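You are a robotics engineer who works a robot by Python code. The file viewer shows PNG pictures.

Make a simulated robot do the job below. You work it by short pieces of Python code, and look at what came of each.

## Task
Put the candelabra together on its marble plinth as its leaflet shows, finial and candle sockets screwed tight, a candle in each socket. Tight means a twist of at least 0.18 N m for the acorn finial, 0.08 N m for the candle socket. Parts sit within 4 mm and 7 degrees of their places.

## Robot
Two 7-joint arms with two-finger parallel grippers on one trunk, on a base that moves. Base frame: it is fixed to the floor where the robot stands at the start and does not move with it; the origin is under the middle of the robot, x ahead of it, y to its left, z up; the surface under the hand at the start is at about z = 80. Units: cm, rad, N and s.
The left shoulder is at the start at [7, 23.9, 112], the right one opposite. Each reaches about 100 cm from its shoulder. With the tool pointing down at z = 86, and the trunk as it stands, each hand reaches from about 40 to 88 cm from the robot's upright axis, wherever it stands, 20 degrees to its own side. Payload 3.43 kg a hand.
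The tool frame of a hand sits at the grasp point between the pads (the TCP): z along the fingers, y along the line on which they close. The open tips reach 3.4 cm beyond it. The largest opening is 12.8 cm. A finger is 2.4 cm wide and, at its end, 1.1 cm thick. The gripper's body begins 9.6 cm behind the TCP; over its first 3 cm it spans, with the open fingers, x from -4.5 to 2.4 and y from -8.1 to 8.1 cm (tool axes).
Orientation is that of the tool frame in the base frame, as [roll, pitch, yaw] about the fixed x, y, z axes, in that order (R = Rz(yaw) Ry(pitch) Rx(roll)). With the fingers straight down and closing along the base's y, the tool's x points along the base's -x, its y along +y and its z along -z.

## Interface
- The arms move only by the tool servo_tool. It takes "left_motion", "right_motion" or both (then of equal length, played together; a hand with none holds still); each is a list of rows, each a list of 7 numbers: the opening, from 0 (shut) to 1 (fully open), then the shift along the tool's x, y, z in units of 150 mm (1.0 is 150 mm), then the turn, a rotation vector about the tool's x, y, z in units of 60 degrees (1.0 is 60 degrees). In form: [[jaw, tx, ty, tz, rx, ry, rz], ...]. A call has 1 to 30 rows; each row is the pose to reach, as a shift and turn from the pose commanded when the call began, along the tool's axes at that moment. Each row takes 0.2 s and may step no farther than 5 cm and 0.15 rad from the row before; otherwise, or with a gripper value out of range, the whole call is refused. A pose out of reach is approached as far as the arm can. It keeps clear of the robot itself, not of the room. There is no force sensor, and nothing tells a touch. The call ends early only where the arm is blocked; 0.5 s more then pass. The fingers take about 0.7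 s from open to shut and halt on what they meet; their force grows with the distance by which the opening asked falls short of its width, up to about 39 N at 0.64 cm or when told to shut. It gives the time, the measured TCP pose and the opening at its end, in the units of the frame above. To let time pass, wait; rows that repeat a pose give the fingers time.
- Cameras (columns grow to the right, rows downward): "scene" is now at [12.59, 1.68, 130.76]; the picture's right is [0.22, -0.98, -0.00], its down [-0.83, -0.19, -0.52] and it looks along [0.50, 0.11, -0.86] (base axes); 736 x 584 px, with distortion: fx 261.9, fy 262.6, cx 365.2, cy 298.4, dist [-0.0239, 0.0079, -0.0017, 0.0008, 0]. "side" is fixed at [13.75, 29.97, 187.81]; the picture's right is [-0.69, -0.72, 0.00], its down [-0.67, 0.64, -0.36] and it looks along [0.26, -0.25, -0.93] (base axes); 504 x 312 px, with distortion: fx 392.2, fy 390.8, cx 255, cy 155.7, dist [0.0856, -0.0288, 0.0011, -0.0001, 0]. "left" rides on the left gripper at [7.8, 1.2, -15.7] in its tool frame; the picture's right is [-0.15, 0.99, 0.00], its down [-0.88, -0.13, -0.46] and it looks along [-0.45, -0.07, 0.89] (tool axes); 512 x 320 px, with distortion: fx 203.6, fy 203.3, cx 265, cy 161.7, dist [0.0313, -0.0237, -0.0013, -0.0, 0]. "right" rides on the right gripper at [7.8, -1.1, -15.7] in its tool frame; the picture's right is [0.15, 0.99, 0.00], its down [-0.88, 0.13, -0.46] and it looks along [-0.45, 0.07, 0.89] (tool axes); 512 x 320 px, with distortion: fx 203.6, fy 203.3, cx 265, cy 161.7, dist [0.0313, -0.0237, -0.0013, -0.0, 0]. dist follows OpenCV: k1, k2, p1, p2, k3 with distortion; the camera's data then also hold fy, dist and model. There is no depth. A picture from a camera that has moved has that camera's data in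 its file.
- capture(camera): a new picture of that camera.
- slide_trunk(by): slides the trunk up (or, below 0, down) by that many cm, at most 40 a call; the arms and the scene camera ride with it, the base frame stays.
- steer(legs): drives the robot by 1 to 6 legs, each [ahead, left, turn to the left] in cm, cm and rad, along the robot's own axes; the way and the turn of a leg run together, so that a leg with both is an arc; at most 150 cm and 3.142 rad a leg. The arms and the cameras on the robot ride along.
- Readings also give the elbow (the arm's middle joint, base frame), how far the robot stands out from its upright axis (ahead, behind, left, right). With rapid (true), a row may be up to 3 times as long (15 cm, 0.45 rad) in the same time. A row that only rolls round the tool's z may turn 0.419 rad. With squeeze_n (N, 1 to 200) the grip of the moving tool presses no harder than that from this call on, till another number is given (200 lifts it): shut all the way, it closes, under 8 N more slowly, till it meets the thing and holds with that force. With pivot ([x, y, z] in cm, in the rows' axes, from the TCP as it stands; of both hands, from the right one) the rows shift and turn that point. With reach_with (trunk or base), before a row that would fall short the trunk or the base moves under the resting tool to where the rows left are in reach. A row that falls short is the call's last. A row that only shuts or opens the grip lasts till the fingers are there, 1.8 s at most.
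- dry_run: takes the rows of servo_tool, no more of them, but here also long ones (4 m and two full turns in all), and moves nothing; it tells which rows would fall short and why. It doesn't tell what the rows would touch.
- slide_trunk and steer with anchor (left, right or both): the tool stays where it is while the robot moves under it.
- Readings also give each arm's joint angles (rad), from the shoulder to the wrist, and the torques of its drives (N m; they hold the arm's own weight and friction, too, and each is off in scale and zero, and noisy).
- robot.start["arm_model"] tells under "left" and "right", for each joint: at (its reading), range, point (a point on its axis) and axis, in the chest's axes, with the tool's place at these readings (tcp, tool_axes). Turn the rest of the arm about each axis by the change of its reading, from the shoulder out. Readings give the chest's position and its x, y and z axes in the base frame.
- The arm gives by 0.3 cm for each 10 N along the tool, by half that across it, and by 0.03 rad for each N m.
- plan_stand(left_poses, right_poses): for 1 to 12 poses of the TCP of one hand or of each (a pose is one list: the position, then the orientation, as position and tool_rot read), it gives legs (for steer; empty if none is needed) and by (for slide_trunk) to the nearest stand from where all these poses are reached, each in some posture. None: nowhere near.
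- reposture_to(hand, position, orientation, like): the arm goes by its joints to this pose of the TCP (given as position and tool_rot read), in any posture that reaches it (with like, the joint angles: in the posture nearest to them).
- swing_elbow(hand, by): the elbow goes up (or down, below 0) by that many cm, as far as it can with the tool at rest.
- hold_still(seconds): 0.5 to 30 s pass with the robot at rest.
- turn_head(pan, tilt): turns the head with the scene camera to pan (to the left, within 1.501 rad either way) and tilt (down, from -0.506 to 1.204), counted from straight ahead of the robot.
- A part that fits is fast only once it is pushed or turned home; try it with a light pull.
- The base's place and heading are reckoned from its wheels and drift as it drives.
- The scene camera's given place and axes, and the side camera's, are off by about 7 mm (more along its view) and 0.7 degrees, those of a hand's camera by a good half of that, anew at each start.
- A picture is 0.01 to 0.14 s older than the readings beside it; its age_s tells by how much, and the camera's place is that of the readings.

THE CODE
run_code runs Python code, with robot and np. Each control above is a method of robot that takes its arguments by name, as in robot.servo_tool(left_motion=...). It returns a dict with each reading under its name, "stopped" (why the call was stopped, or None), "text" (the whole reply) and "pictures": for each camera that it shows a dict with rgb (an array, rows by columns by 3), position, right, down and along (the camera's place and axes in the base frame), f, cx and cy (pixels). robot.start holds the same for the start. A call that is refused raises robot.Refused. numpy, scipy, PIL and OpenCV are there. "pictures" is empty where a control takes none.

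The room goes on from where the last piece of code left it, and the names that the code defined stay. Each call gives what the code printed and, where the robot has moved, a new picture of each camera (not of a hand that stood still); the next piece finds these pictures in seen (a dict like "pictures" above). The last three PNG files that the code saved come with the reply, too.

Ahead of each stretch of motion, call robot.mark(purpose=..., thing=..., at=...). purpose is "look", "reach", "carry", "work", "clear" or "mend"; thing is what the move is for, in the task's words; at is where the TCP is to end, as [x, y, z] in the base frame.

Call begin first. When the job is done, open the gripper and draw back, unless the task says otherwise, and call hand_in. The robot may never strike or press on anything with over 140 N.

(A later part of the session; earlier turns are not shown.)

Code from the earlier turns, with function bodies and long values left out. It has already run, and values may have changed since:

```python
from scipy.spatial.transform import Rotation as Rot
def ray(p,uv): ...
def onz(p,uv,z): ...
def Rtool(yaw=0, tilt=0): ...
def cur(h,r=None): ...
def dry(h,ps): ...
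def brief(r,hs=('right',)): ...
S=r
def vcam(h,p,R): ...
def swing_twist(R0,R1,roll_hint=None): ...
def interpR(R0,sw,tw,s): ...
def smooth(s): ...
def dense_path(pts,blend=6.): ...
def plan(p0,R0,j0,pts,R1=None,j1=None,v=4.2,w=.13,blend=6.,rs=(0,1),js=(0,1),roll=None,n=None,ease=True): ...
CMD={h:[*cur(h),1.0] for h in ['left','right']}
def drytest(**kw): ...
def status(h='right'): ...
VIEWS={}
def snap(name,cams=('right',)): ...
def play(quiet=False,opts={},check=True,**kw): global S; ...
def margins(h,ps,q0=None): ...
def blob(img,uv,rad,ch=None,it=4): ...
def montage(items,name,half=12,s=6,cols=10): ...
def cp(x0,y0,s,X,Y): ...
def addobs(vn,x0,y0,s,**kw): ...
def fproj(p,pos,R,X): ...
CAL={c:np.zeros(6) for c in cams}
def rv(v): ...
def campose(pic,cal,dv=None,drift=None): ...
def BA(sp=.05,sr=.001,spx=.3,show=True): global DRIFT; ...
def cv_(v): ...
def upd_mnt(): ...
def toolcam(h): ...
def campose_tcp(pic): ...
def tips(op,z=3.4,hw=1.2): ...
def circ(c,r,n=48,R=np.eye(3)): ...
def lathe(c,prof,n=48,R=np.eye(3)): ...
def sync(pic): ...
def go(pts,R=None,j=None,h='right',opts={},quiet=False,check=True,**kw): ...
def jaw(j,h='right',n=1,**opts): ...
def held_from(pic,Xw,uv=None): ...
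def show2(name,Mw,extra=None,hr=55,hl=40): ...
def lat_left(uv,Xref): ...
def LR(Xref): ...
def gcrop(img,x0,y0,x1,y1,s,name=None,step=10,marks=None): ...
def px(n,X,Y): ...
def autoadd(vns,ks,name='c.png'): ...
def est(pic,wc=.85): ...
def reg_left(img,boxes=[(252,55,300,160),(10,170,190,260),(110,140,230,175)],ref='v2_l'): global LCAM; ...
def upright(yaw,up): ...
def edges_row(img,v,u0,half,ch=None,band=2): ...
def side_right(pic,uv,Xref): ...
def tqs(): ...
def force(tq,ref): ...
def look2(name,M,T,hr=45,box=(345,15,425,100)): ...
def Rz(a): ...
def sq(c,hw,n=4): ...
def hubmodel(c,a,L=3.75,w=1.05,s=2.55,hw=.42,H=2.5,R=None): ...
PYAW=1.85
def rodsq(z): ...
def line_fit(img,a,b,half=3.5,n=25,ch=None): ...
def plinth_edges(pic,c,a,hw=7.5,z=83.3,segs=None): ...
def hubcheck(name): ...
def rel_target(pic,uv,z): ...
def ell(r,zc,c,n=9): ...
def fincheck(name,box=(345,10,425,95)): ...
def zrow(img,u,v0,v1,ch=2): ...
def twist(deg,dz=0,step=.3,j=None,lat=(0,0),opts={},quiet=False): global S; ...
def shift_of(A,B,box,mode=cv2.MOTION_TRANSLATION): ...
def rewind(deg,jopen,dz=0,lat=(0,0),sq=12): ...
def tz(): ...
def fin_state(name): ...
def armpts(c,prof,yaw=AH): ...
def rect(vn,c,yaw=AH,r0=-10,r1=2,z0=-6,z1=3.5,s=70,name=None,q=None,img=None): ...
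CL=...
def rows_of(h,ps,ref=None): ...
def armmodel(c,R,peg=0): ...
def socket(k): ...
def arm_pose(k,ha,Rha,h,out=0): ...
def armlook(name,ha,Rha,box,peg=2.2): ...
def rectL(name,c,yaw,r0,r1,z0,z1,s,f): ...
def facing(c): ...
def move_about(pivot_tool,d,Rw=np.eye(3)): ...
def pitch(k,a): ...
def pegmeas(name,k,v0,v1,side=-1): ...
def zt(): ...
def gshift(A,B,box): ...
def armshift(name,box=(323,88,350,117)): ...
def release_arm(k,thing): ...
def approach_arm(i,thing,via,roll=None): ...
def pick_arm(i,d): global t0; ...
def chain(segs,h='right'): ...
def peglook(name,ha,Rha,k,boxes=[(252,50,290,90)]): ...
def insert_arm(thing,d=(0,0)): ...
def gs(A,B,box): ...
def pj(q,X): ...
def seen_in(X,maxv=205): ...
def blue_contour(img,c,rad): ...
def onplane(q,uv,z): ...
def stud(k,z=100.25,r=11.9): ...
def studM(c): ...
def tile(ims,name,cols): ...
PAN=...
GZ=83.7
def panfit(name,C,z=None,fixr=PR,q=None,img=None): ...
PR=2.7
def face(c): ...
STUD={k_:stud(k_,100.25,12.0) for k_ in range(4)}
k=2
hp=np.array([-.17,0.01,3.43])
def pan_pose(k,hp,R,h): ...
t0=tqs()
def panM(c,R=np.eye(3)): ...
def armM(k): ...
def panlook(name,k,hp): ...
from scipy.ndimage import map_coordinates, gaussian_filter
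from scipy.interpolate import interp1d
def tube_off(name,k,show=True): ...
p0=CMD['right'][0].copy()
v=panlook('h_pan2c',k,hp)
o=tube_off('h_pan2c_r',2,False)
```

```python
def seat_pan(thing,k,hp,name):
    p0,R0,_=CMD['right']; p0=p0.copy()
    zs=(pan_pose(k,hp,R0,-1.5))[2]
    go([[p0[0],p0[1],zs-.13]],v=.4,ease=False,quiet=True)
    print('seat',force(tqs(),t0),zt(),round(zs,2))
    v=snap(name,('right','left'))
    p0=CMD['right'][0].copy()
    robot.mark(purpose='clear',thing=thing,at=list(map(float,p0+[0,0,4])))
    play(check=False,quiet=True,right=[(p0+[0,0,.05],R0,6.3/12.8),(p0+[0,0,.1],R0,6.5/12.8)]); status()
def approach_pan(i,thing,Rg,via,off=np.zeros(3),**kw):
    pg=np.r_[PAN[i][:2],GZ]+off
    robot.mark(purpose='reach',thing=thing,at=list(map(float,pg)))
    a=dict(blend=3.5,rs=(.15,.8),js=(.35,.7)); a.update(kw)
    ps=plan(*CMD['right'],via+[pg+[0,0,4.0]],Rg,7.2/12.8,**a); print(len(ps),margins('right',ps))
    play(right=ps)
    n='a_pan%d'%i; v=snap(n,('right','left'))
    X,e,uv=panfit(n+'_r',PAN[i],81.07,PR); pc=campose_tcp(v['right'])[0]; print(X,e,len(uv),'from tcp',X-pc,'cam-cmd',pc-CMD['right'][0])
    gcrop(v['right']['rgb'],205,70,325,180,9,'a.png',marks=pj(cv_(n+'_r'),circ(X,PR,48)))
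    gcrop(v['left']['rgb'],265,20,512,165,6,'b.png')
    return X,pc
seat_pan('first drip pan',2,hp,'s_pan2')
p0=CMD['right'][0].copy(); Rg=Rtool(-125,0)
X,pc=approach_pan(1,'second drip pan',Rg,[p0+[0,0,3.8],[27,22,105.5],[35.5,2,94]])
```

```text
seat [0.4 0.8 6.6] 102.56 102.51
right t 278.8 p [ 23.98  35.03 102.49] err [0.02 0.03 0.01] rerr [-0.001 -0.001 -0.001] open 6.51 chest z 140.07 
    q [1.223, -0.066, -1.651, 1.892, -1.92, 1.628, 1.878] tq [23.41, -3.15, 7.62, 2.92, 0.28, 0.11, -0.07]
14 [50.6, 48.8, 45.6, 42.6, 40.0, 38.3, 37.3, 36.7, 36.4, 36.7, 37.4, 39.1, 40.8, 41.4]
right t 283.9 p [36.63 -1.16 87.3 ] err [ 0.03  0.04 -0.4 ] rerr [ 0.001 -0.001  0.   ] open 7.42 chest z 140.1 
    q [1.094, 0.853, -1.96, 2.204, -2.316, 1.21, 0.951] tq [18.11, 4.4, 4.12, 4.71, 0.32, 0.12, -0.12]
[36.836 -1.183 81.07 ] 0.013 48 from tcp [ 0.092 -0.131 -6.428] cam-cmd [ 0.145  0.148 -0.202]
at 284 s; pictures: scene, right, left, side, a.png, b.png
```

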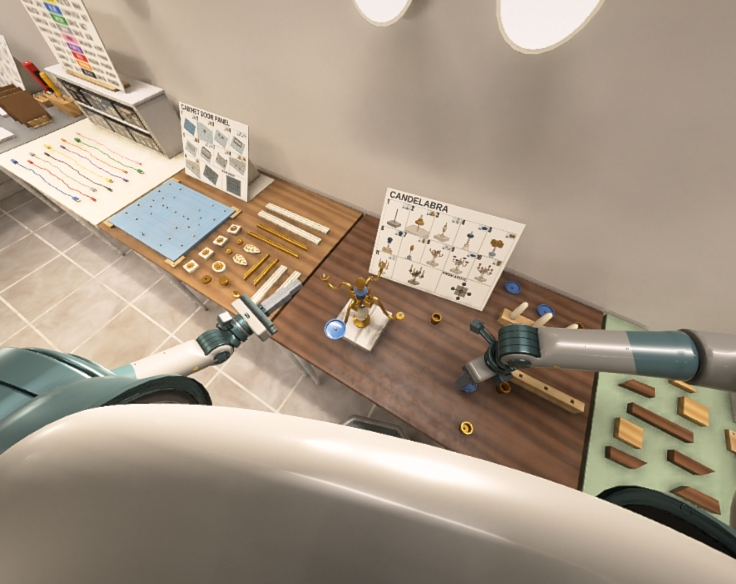

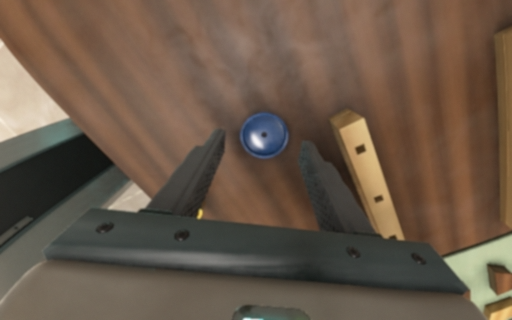

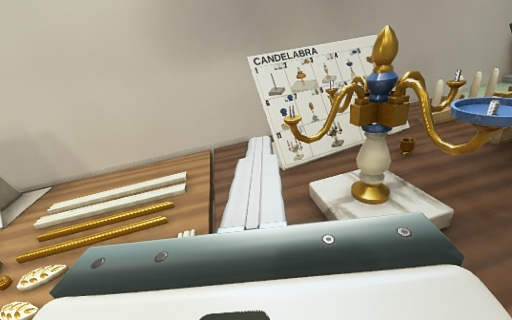

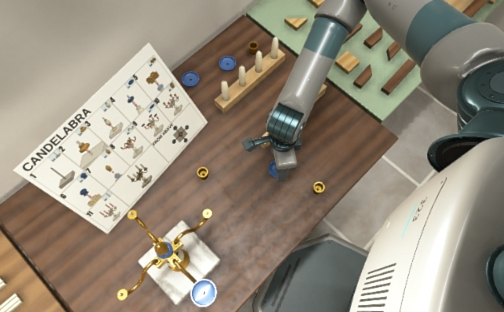

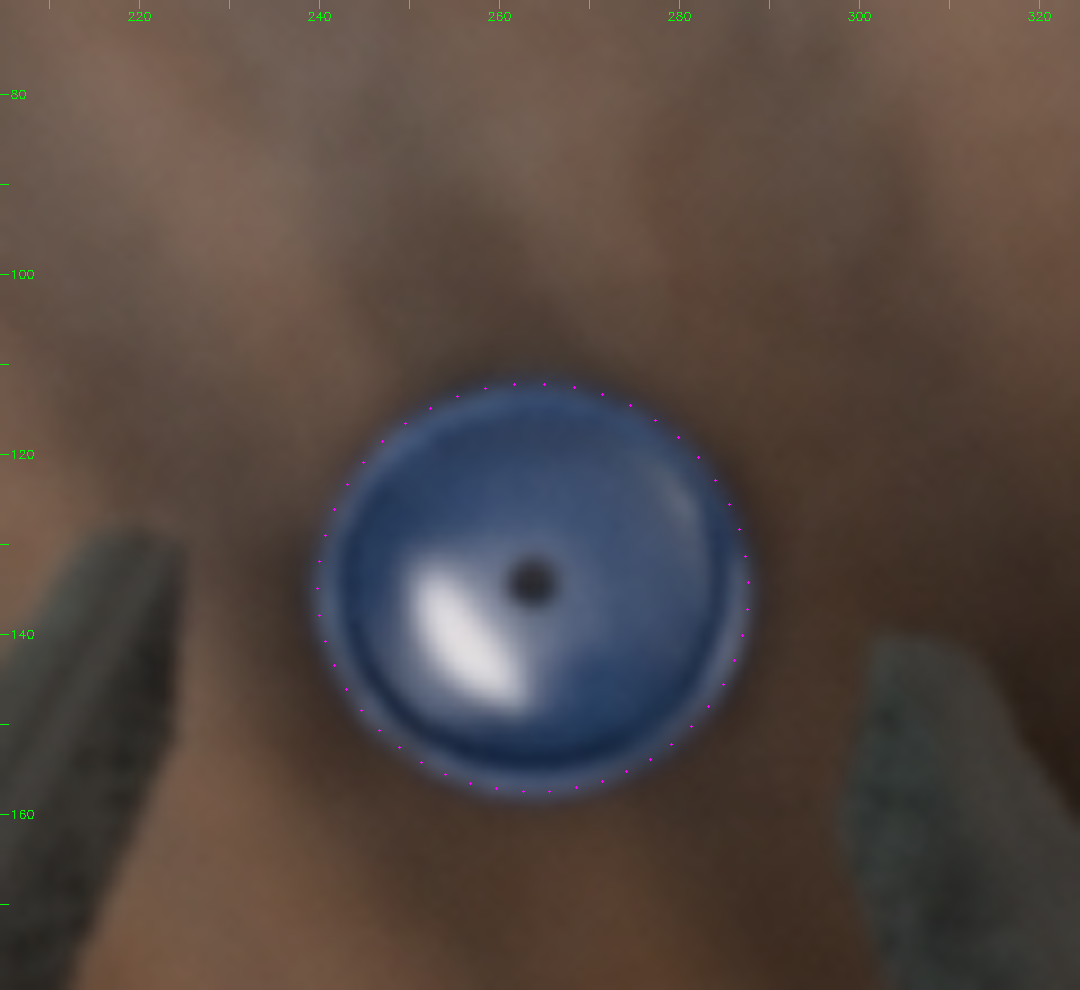

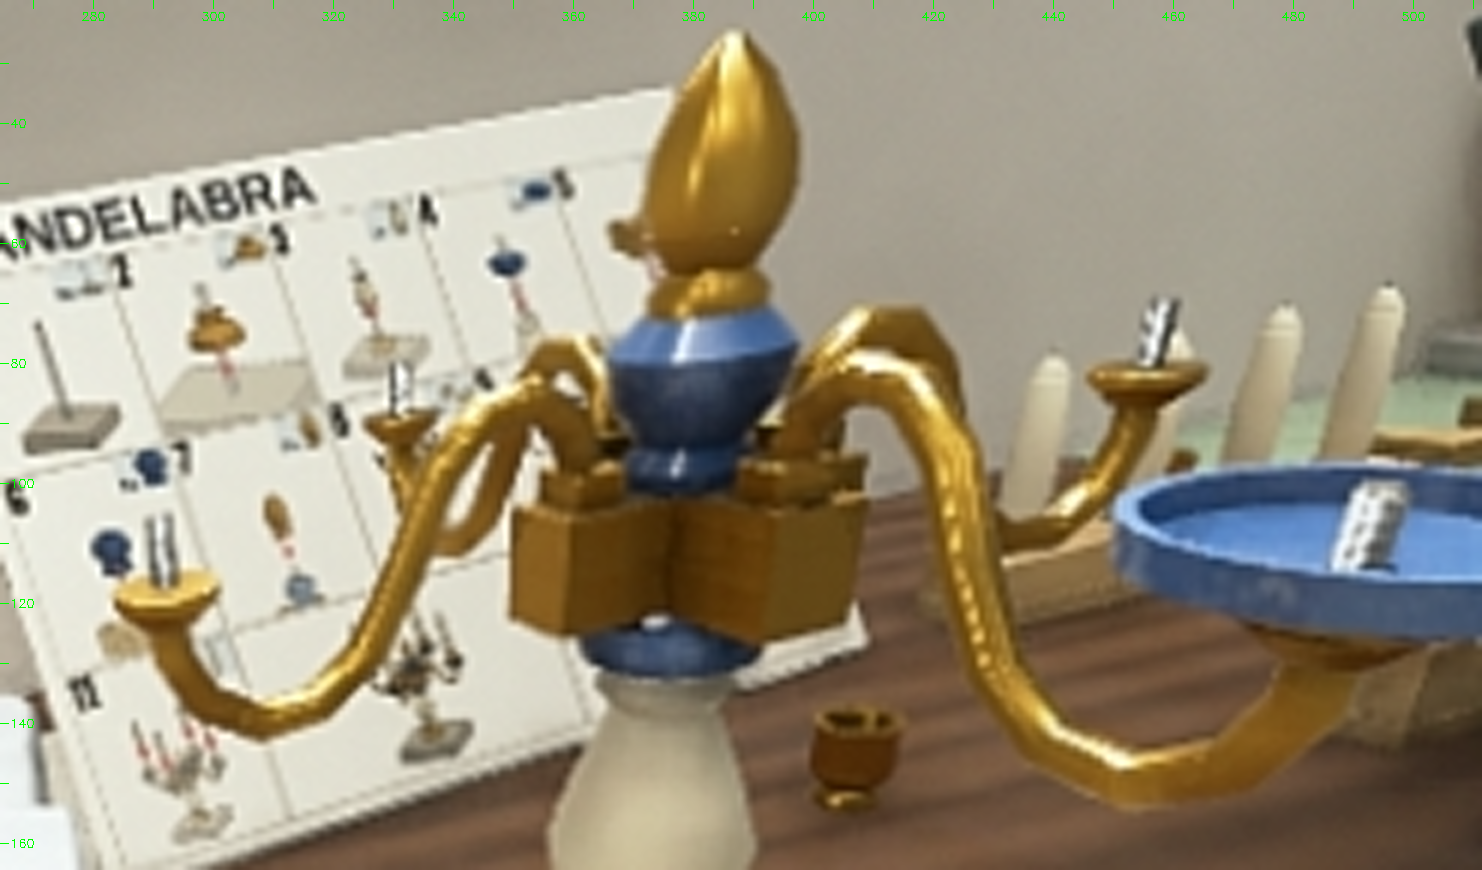

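```python
def pick_pan(i,xy,dz=0):
    global t0
    go([[xy[0],xy[1],GZ+dz]],v=1.6,j=6.4/12.8,quiet=True); t0=tqs()
    jaw(0,n=2,squeeze_n=10); print(force(tqs(),t0))
    v=snap('g_pan%d'%i,('right',)); pic=v['right']
    uvh=blob(pic['rgb'],(262.3,147.5),5.5,2); print('hole px',uvh)
    p,R=est(pic,.5); o,d=ray(toolcam('right'),uvh); up=R.T@[0,0,1.]
    hp=o+d*((80.25-p[2])-o@up)/(d@up); print('hp',hp)
    return hp,up
def pan_report(name,k,hp):
    v=panlook(name,k,hp); pic=v['right']
    uvh=blob(pic['rgb'],(262.3,147.5),5.5,2); o=tube_off(name+'_r',k,False)
    p,R=campose_tcp(pic); X=onz(cv_(name+'_r'),uvh,(p+R@hp)[2]) if uvh is not None else p+R@hp
    tg=Rz(PYAW+90*k)[:,1]; to=np.median(o[o[:,0]>7.5,2]) if (o[:,0]>7.5).any() else np.nan
    print('hole px',uvh,'hole-stud',(X-STUD[k]).round(3),'tube',np.round(o[o[:,0]>5,2],2),'tangential off',round((X-stud(k,100.25,12))@tg-to,3),'tg',tg.round(2))
    return v
hp,up=pick_pan(1,(36.72,-1.27),.05)
assert 5<S['right_opening']<5.6
k=3; Rg=CMD['right'][1]; ph=pan_pose(k,hp,Rg,.35); p0=CMD['right'][0].copy()
robot.mark(purpose='carry',thing='second drip pan',at=list(map(float,pan_pose(k,hp,Rg,-1.5))))
ps=chain([([p0+[0,.5,5],[36.5,8,100],[36.4,17,106.5],ph+[0,-.7,2]],None,None,dict(blend=3.5)),([ph+[0,0,.8],ph],None,None,dict(v=.8,blend=.5,ease=False))])
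print(len(ps),margins('right',ps))
play(right=ps); t0=tqs()
v=pan_report('h_pan1',k,hp)
```

```text
right t 287.3 p [36.65 -1.28 83.67] err [-0.07 -0.01 -0.08] rerr [ 0.001 -0.004  0.   ] open 5.21 chest z 140.07 
    q [1.049, 0.829, -1.986, 2.119, -2.361, 1.148, 0.941] tq [16.83, 5.84, 3.91, 4.74, 0.43, 0.1, -0.13]
[ 1.  -0.1  2.1]
hole px [262.615 145.824]
hp [-0.017  0.037  3.458]
14 [43.6, 41.6, 39.8, 38.7, 38.1, 38.0, 38.9, 40.2, 42.4, 44.5, 45.2, 45.7, 46.0, 46.3]
right t 290.9 p [ 36.32  23.45 104.26] err [ 0.07  0.   -0.13] rerr [-0.001 -0.003  0.   ] open 5.21 chest z 139.97 
    q [1.386, 0.309, -1.71, 2.059, -1.826, 1.484, 1.166] tq [25.7, 0.07, 7.91, 1.78, 0.33, 0.1, -0.1]
(array([ 0.37, -0.29], dtype=float32), 0.987)
hole - stud (cam) [0.106 0.147 0.615] (tcp) [ 0.079 -0.001  0.552] rg [-0.787 -0.617  0.   ]
hole px [262.708 146.716] hole-stud [0.07  0.057 0.615] tube [ 0.04  0.04  0.05  0.04  0.04  0.03 -0.02 -0.01 -0.02 -0.03 -0.03 -0.03] tangential off 0.082 tg [1.   0.03 0.  ]
at 291 s; pictures: scene, right, left, side, a.png, b.png
```

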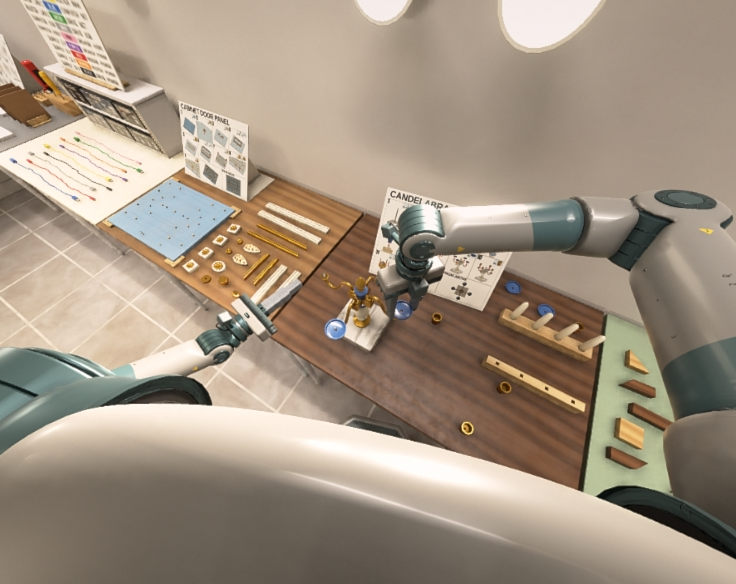

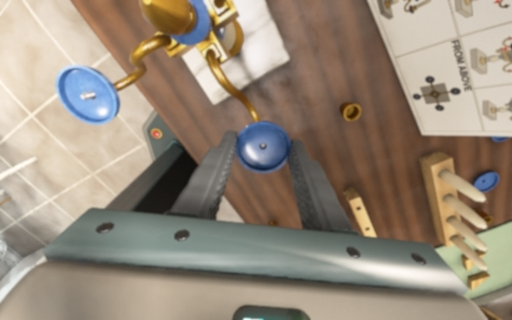

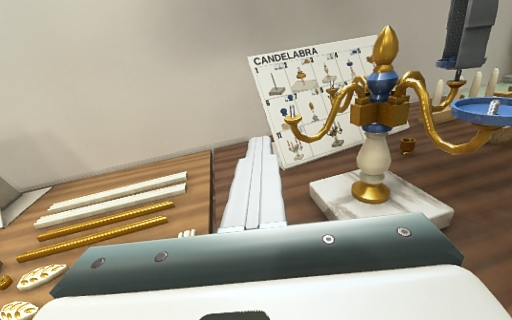

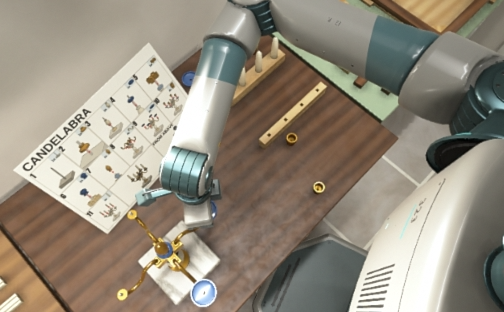

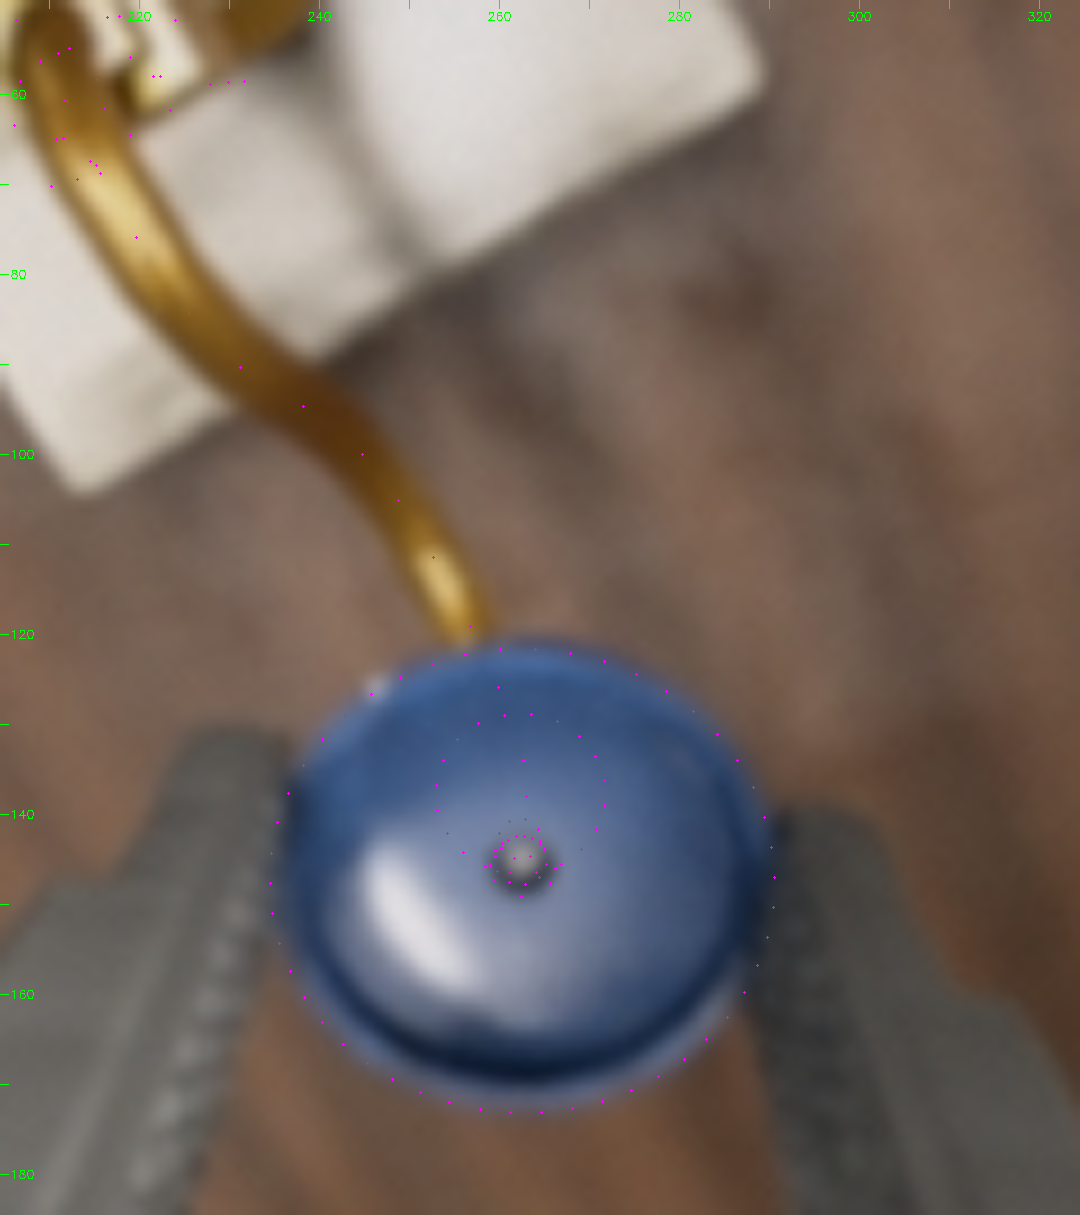

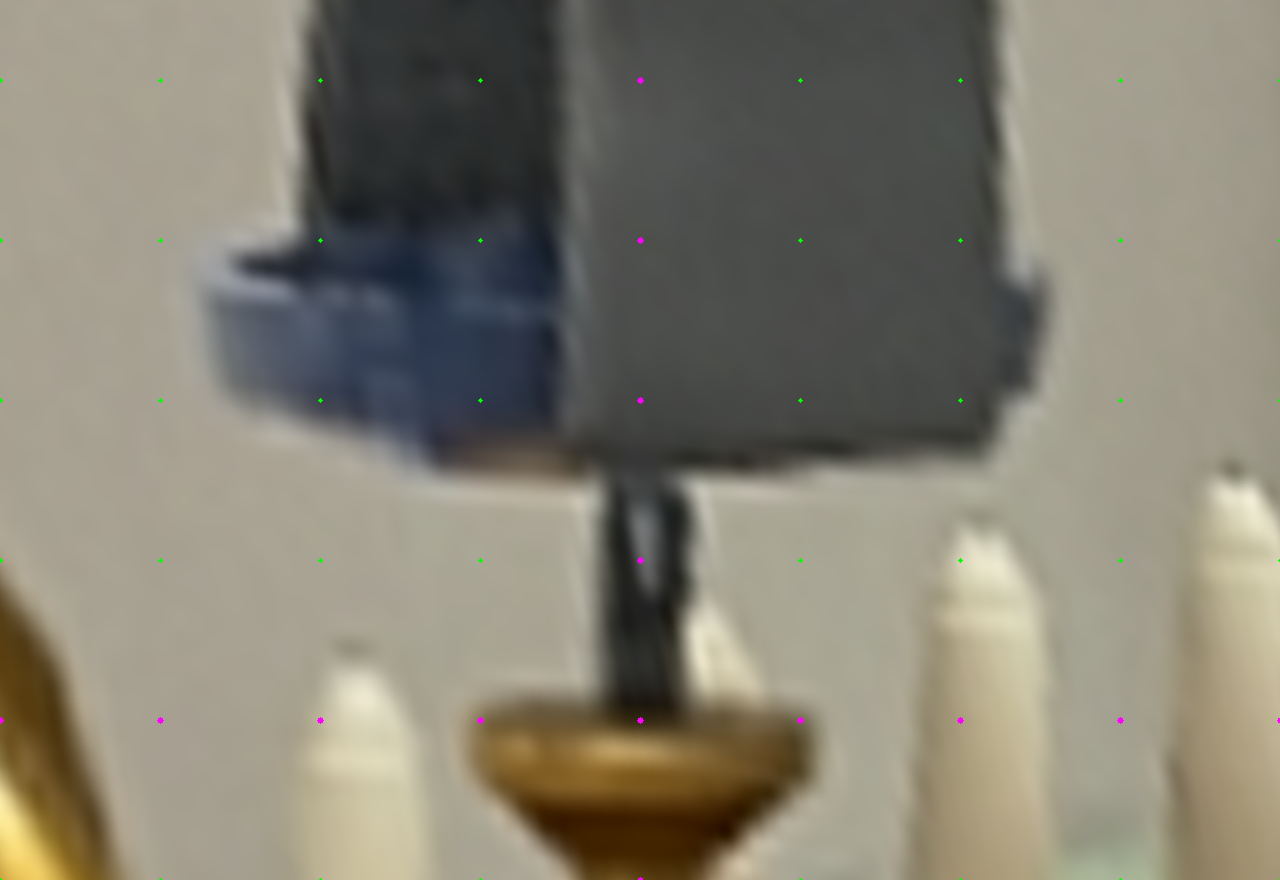

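```python
p0=CMD['right'][0].copy()
go([p0+[-.09,-.08,0],p0+[-.09,-.08,-.1],p0+[-.09,-.08,-.85]],n=4,ease=False,blend=.03)
v=pan_report('h_pan1b',k,hp); print(force(tqs(),t0))
```

```text
right t 292.1 p [ 36.24  23.33 103.58] err [ 0.08 -0.04  0.04] rerr [-0.001 -0.003  0.   ] open 5.21 chest z 139.97 
    q [1.374, 0.311, -1.719, 2.056, -1.841, 1.478, 1.164] tq [25.59, 0.1, 7.22, 1.61, 0.22, 0.09, -0.22]
(array([ 0.35, -0.28], dtype=float32), 0.988)
hole - stud (cam) [ 0.063 -0.073 -0.106] (tcp) [-0.001 -0.121 -0.128] rg [-0.787 -0.617  0.   ]
hole px [262.621 145.849] hole-stud [ 0.062 -0.075 -0.106] tube [ 0.07  0.06  0.06  0.05  0.03  0.03  0.03  0.03 -0.01 -0.01  0.01  0.01  0.01  0.01] tangential off 0.037 tg [1.   0.03 0.  ]
[-0.4 -0.2  1.6]
at 292 s; pictures: scene, right, side, a.png, b.png
```

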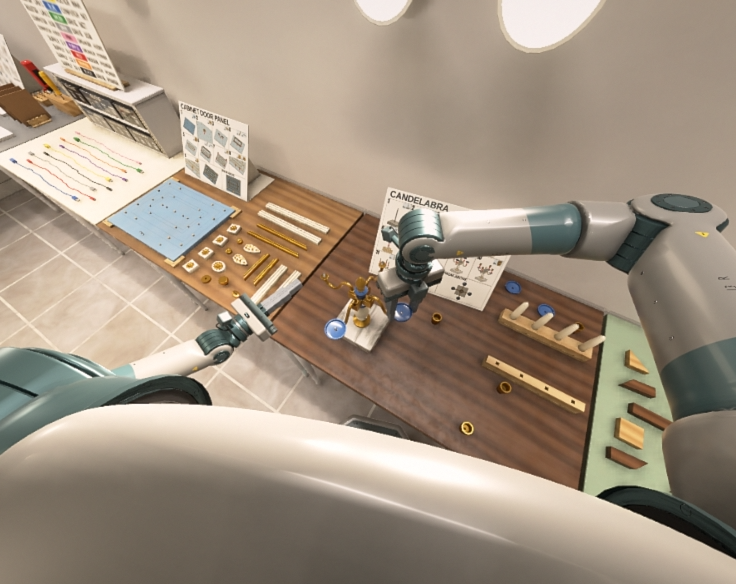

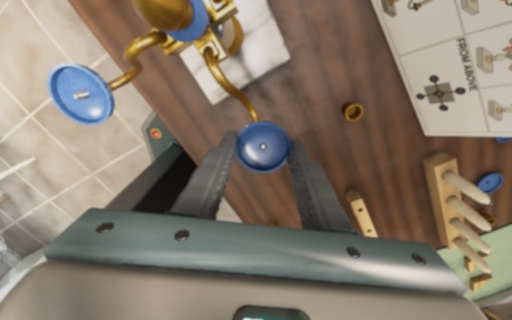

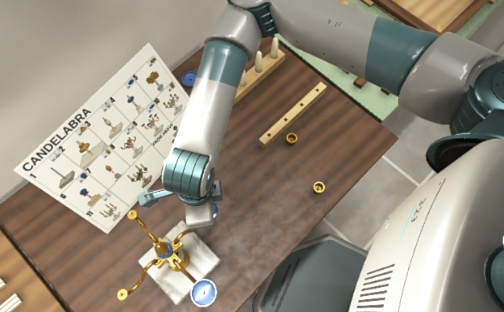

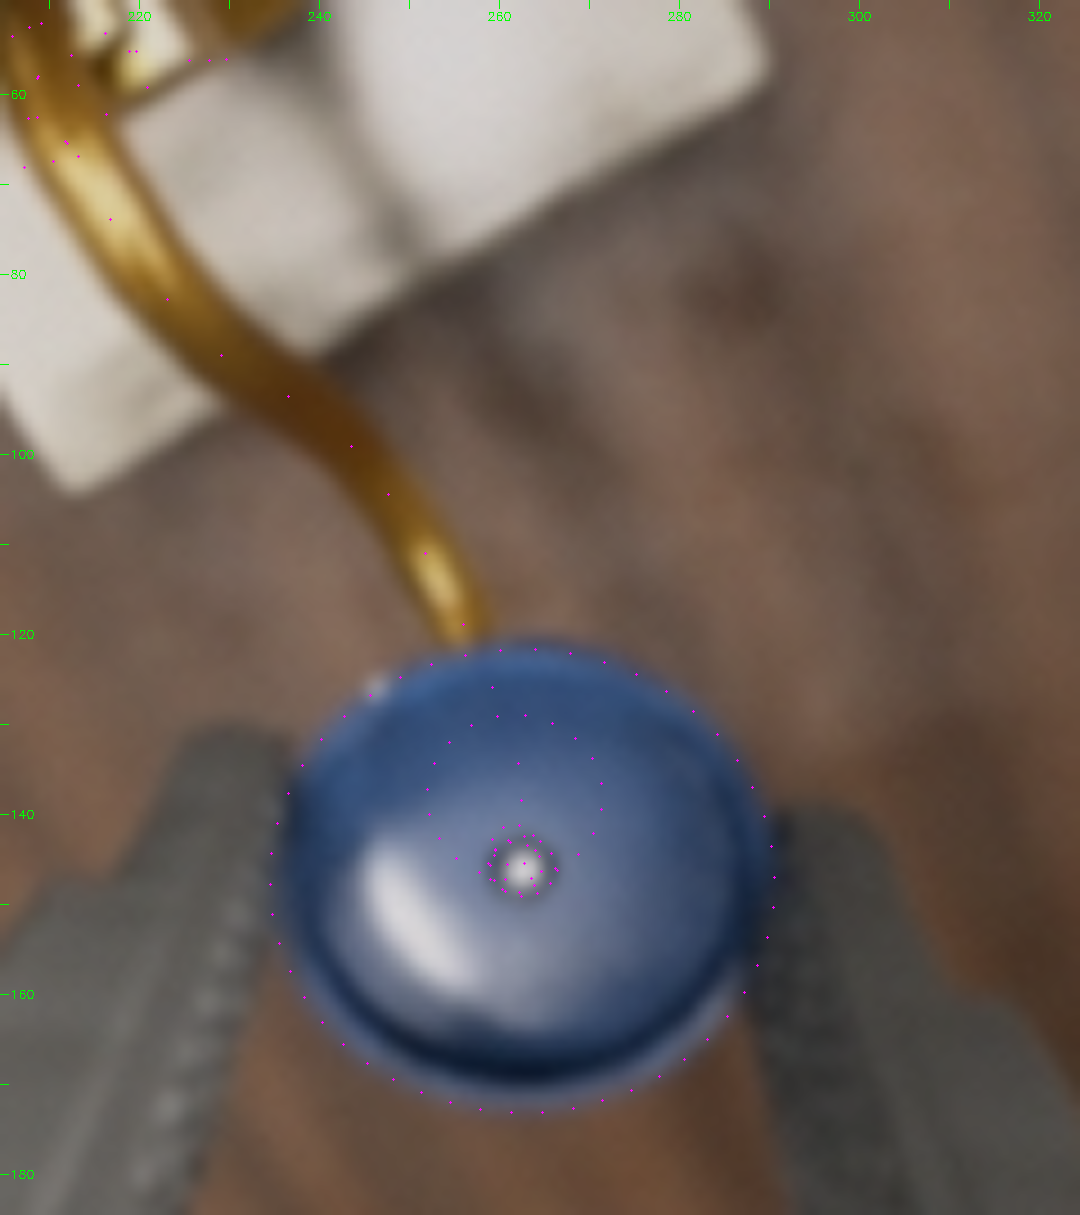

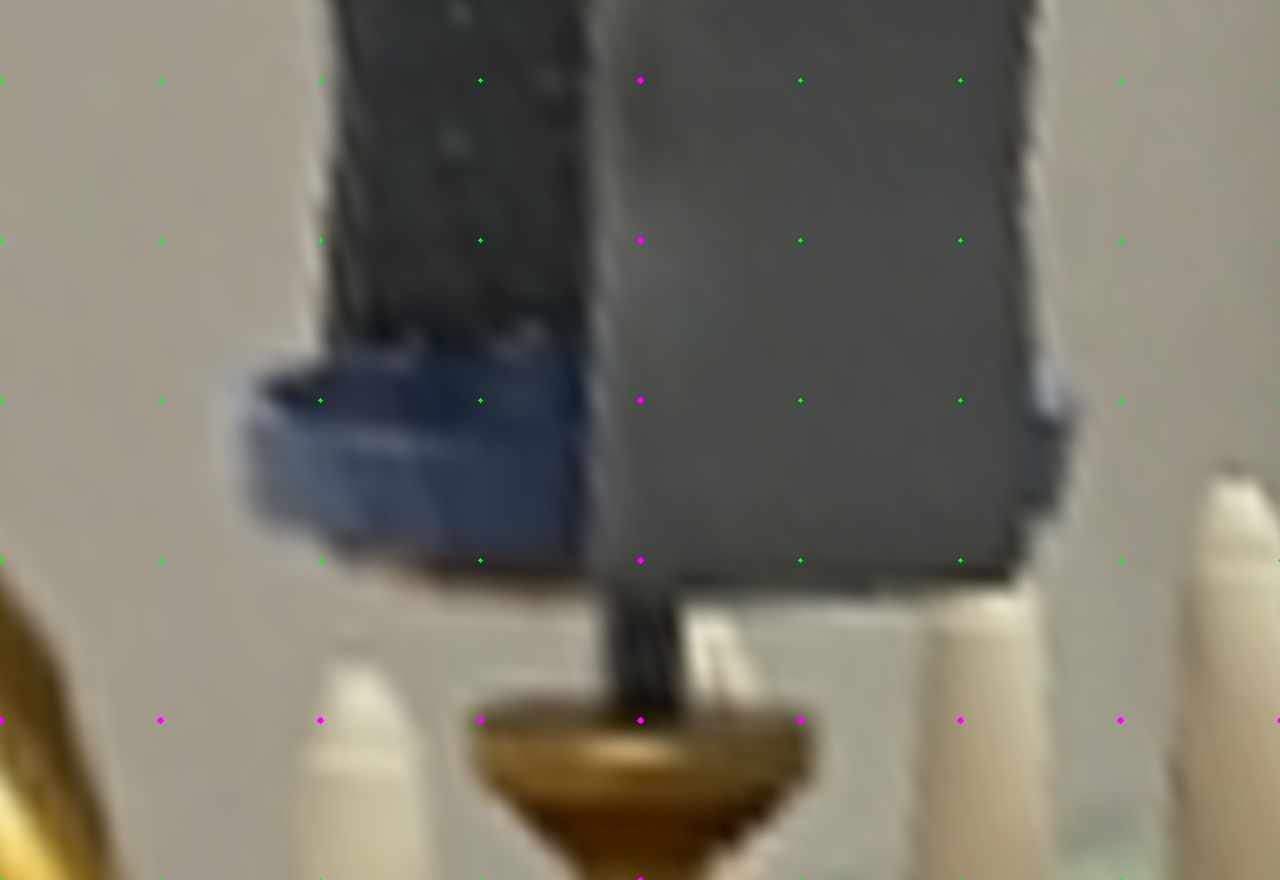

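```python
v=snap('far',('scene','side'))
gcrop(v['scene']['rgb'],460,200,640,380,7,'a.png',step=20)
gcrop(v['side']['rgb'],100,0,320,150,6,'b.png',step=20)
gcrop(VIEWS['v1_r']['rgb'],0,0,220,200,6,'c.png',step=20)
print(VIEWS['v1_r']['position'],VIEWS['v1_r']['along'],CAL.keys())
```

```text
[ 35.45  -6.44 126.39] [ 0.36   0.605 -0.71 ] dict_keys(['scene', 'side', 'left', 'right'])
at 292 s; pictures: a.png, b.png, c.png
```

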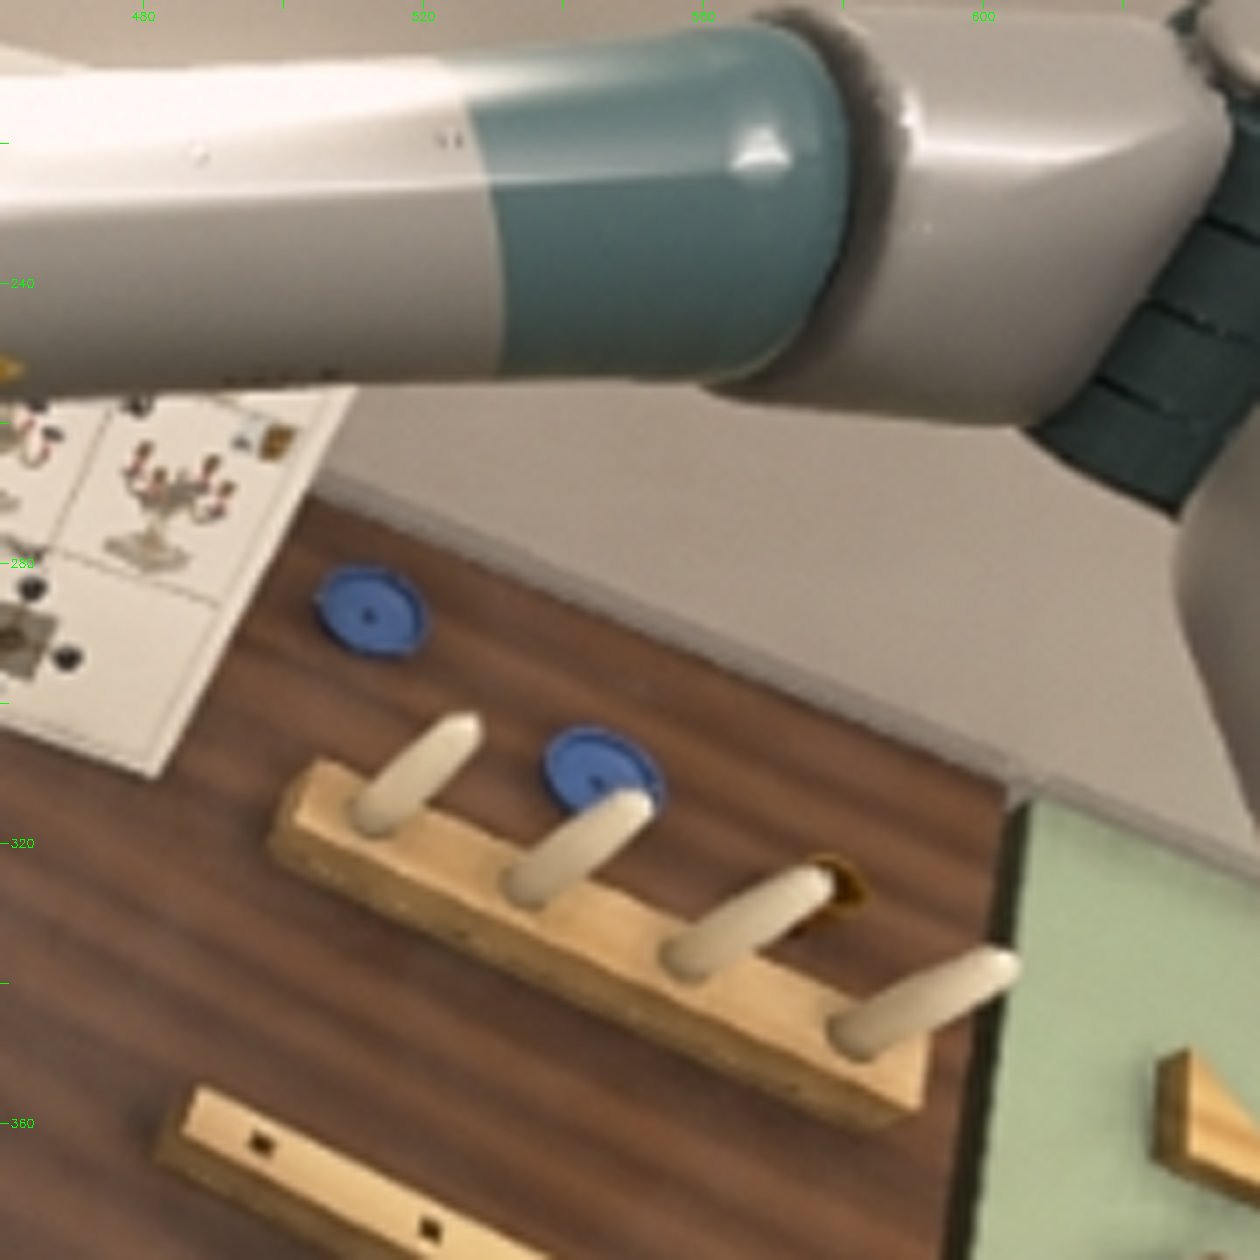

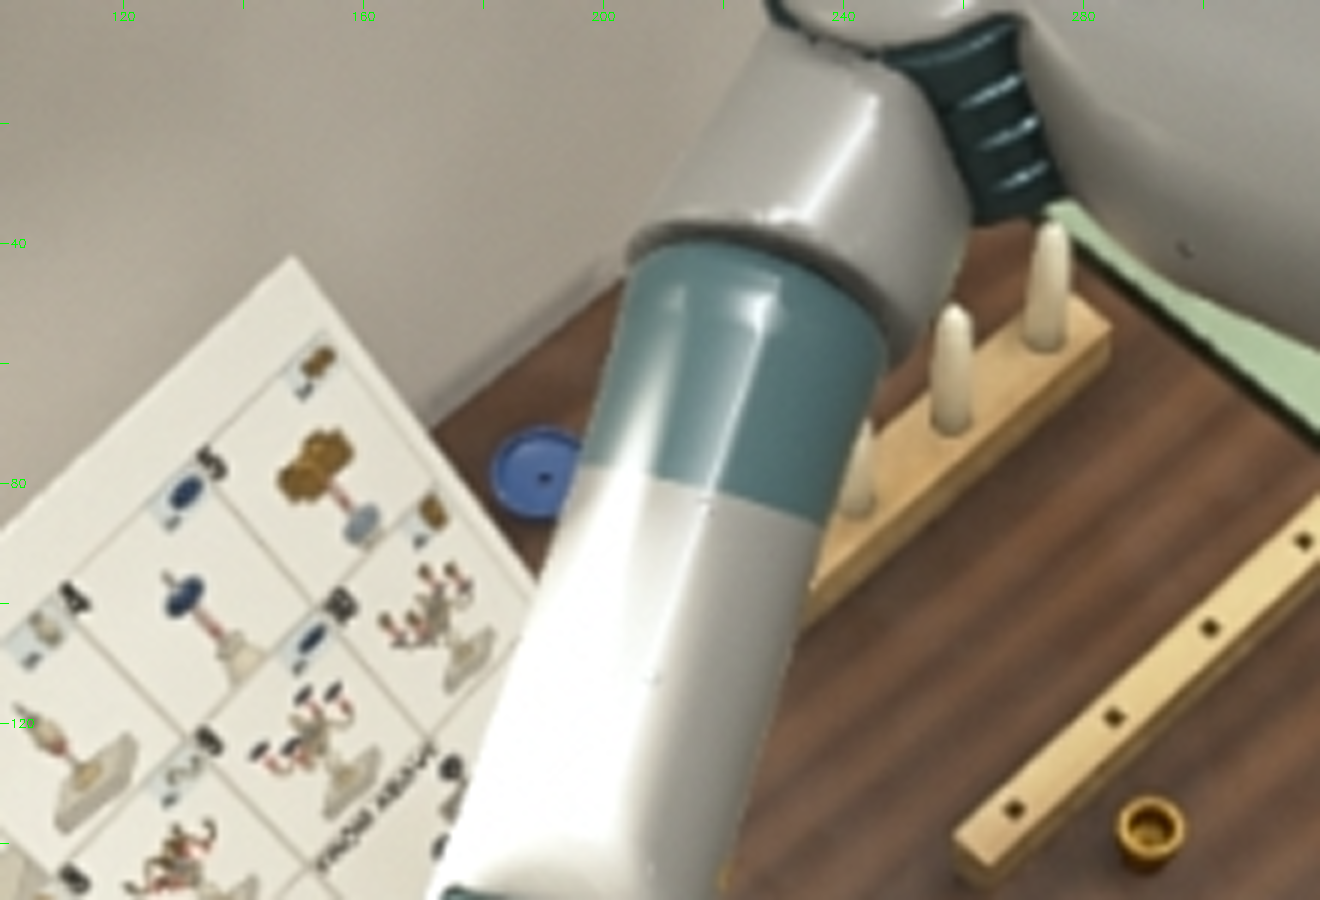

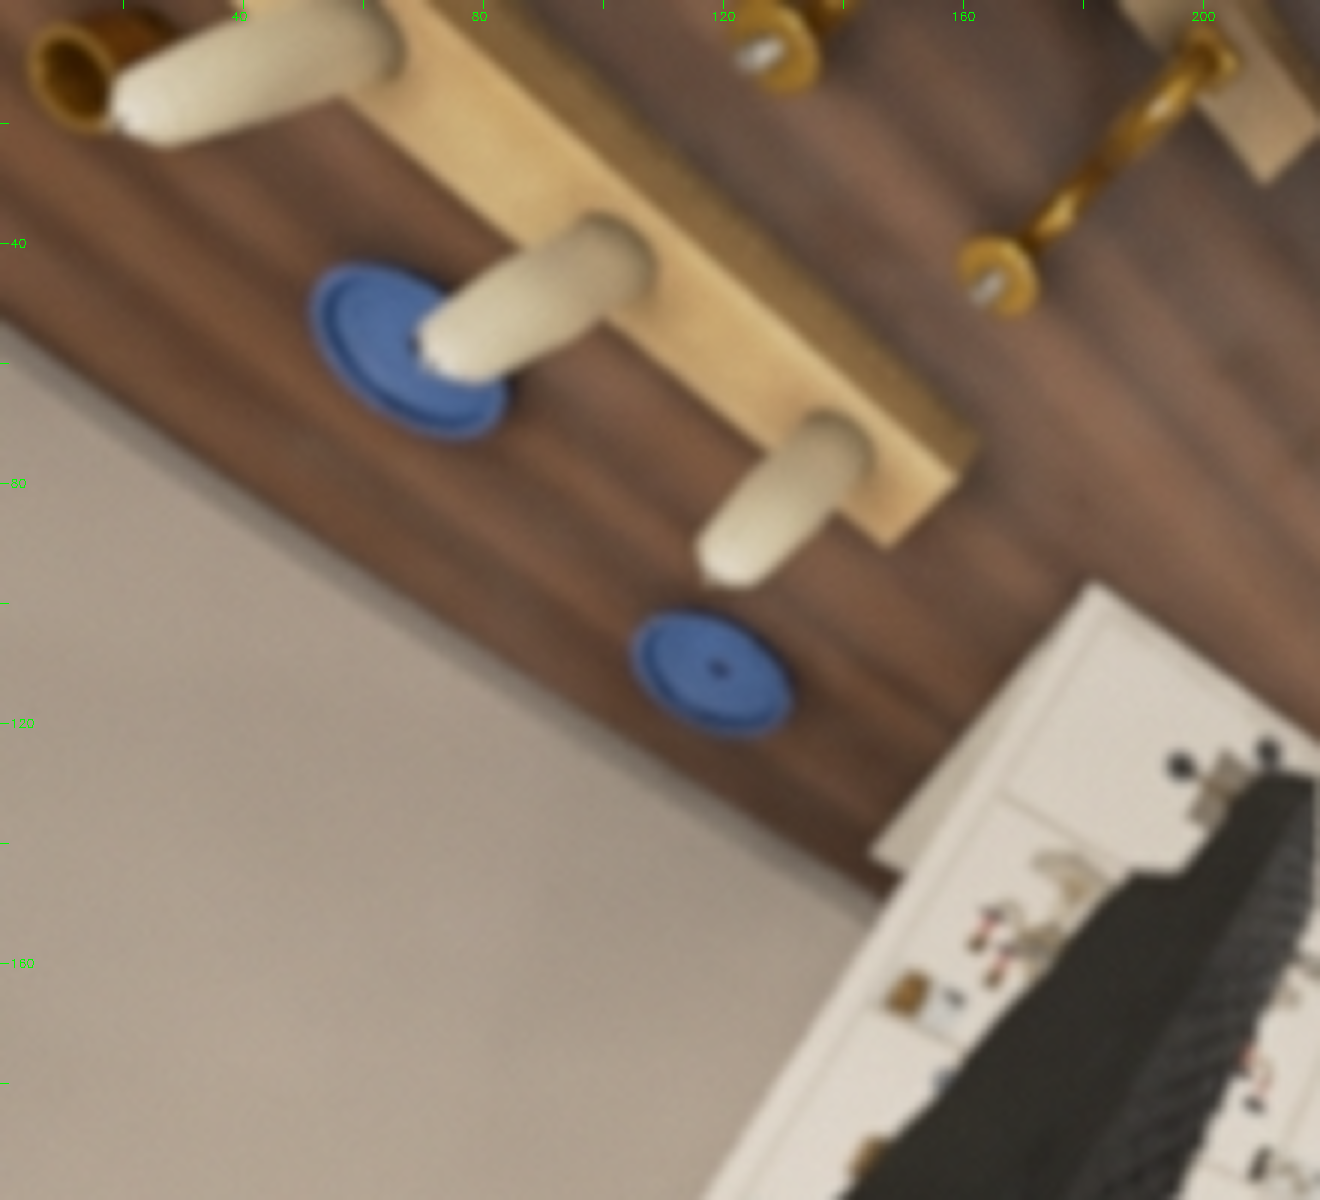

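```python
q=cv_('v1_r')
for X,Y in [(0,318),(440,612),(880,905),(872,853)]: print(onz(q,px('c',X,Y),79.95).round(1))
for X,Y in [(440,635),(860,925)]: print('wall line',onz(q,px('c',X,Y),79.95).round(1))
q=cv_('far_s')
for X,Y in [(310,495),(1005,785),(330,470),(1000,760)]: print(onz(q,px('a',X,Y),79.95).round(1))
print(panfit('v1_r',PAN[3],81.07,PR)[:2],panfit('v1_r',PAN[4],81.07,PR)[:2])
print(panfit('far_s',PAN[3],81.07,PR)[:2],panfit('far_s',PAN[4],81.07,PR)[:2])
def leaned(yaw,toward,deg):
    "fingers lean toward this heading"
    ax=Rz(toward)@[0,1,0]; return Rot.from_rotvec(-np.radians(deg)*ax).as_matrix()@Rtool(yaw,0)
for i,yaw,t in [(3,45,0),(3,45,6),(3,45,10),(3,45,14),(3,25,10),(4,0,0),(4,90,0)]:
    R=Rtool(yaw,t); p=np.r_[PAN[i][:2],80.3]-R[:,2]*3.4
    ps=[(np.array([60,-5,108.]),R,.5),(p+[0,0,10],R,.5),(p,R,.5)]
    print(i,yaw,t,margins('right',ps),drytest(right=ps)[:200])
```

```text
[ 84.2 -24.6  80. ]
[ 83.5 -10.1  80. ]
[83.7  8.8 80. ]
[81.1  6.7 80. ]
wall line [84.5 -9.6 80. ]
wall line [85.6  9.  80. ]
[83.3  2.4 80. ]
[ 84.3 -32.1  80. ]
[85.5  2.  80. ]
[ 85.7 -31.6  80. ]
(array([76.908, -2.664, 81.07 ]), np.float64(0.041)) (array([ 73.235, -14.954,  81.07 ]), np.float64(0.03))
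(array([76.719, -2.271, 81.07 ]), np.float64(0.054)) (array([ 73.118, -14.732,  81.07 ]), np.float64(0.026))
3 45 0 [52.2, 72.4, 76.2] right hand would fall short: row 2, 3 (row 2: joint 7 at its end (1 is at the shoulder); short by 8.0 cm and 0.0 rad; another posture of the arm reaches the last pose; with reach_with the robot looks 
3 45 6 [50.3, 70.4, 74.2] right hand would fall short: row 2, 3 (row 2: joint 7 at its end (1 is at the shoulder); short by 6.3 cm and 0.0 rad; another posture of the arm reaches the last pose; with reach_with the robot looks 
3 45 10 [49.1, 69.1, 73.0] right hand would fall short: row 2, 3 (row 2: joint 7 at its end (1 is at the shoulder); short by 5.1 cm and 0.0 rad; another posture of the arm reaches the last pose; with reach_with the robot looks 
3 45 14 [48.0, 67.9, 72.0] right hand would fall short: row 2, 3 (row 2: joint 7 at its end (1 is at the shoulder); short by 4.0 cm and 0.0 rad; another posture of the arm reaches the last pose; with reach_with the robot looks 
3 25 10 [48.4, 68.3, 72.3] every row is in reach
4 0 0 [52.2, 68.4, 72.3] every row is in reach
4 90 0 [52.2, 68.4, 72.3] every row is in reach
at 292 s; pictures: scene, side
```

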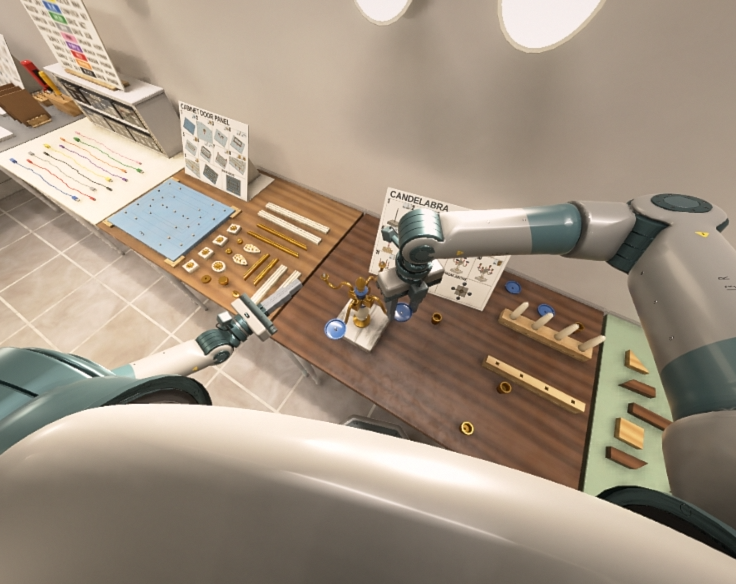

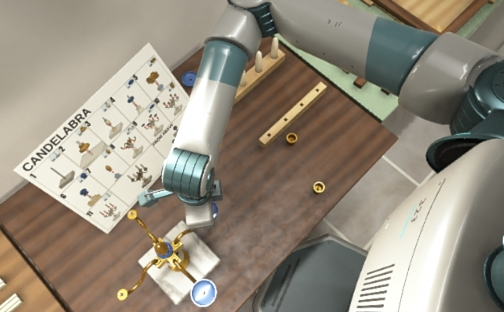

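```python
img=VIEWS['h_pan1b_r']['rgb']
tc=toolcam('right')
for uv in [(91,209),(430,243),(45,256),(467,291)]:
    o,d=ray(tc,uv)
    print(uv,'at z=-9.6',(o+d*(-9.6-o[2])/d[2]).round(2),'at x=2.4',(o+d*(2.4-o[0])/d[0]).round(2),'at x=2.0',(o+d*(2.0-o[0])/d[0]).round(2))
gcrop(VIEWS['h_pan2_r']['rgb'],0,0,160,240,6,'a.png',step=20)
gcrop(VIEWS['a_pan1_l']['rgb'],0,0,512,320,2,'c.png',step=100)
v=snap('far2',('scene',)); gcrop(v['scene']['rgb'],190,260,460,380,5,'b.png',step=20)
pl,Rl=cur('left'); print(pl,Rl)
```

```text
(91, 209) at z=-9.6 [ 2.17 -6.35 -9.6 ] at x=2.4 [ 2.4  -6.14 -9.83] at x=2.0 [ 2.   -6.52 -9.43]
(430, 243) at z=-9.6 [ 2.23  6.58 -9.6 ] at x=2.4 [ 2.4   6.35 -9.77] at x=2.0 [ 2.    6.88 -9.37]
(45, 256) at z=-9.6 [-0.8  -8.99 -9.6 ] at x=2.4 [  2.4   -6.01 -11.72] at x=2.0 [  2.    -6.38 -11.45]
(467, 291) at z=-9.6 [-0.67 10.16 -9.6 ] at x=2.4 [  2.4    6.2  -11.66] at x=2.0 [  2.     6.72 -11.4 ]
[27.09 53.21 98.05] [[-0.004 -0.206  0.979]
 [-0.    -0.979 -0.206]
 [ 1.    -0.001  0.004]]
at 292 s; pictures: a.png, c.png, b.png
```

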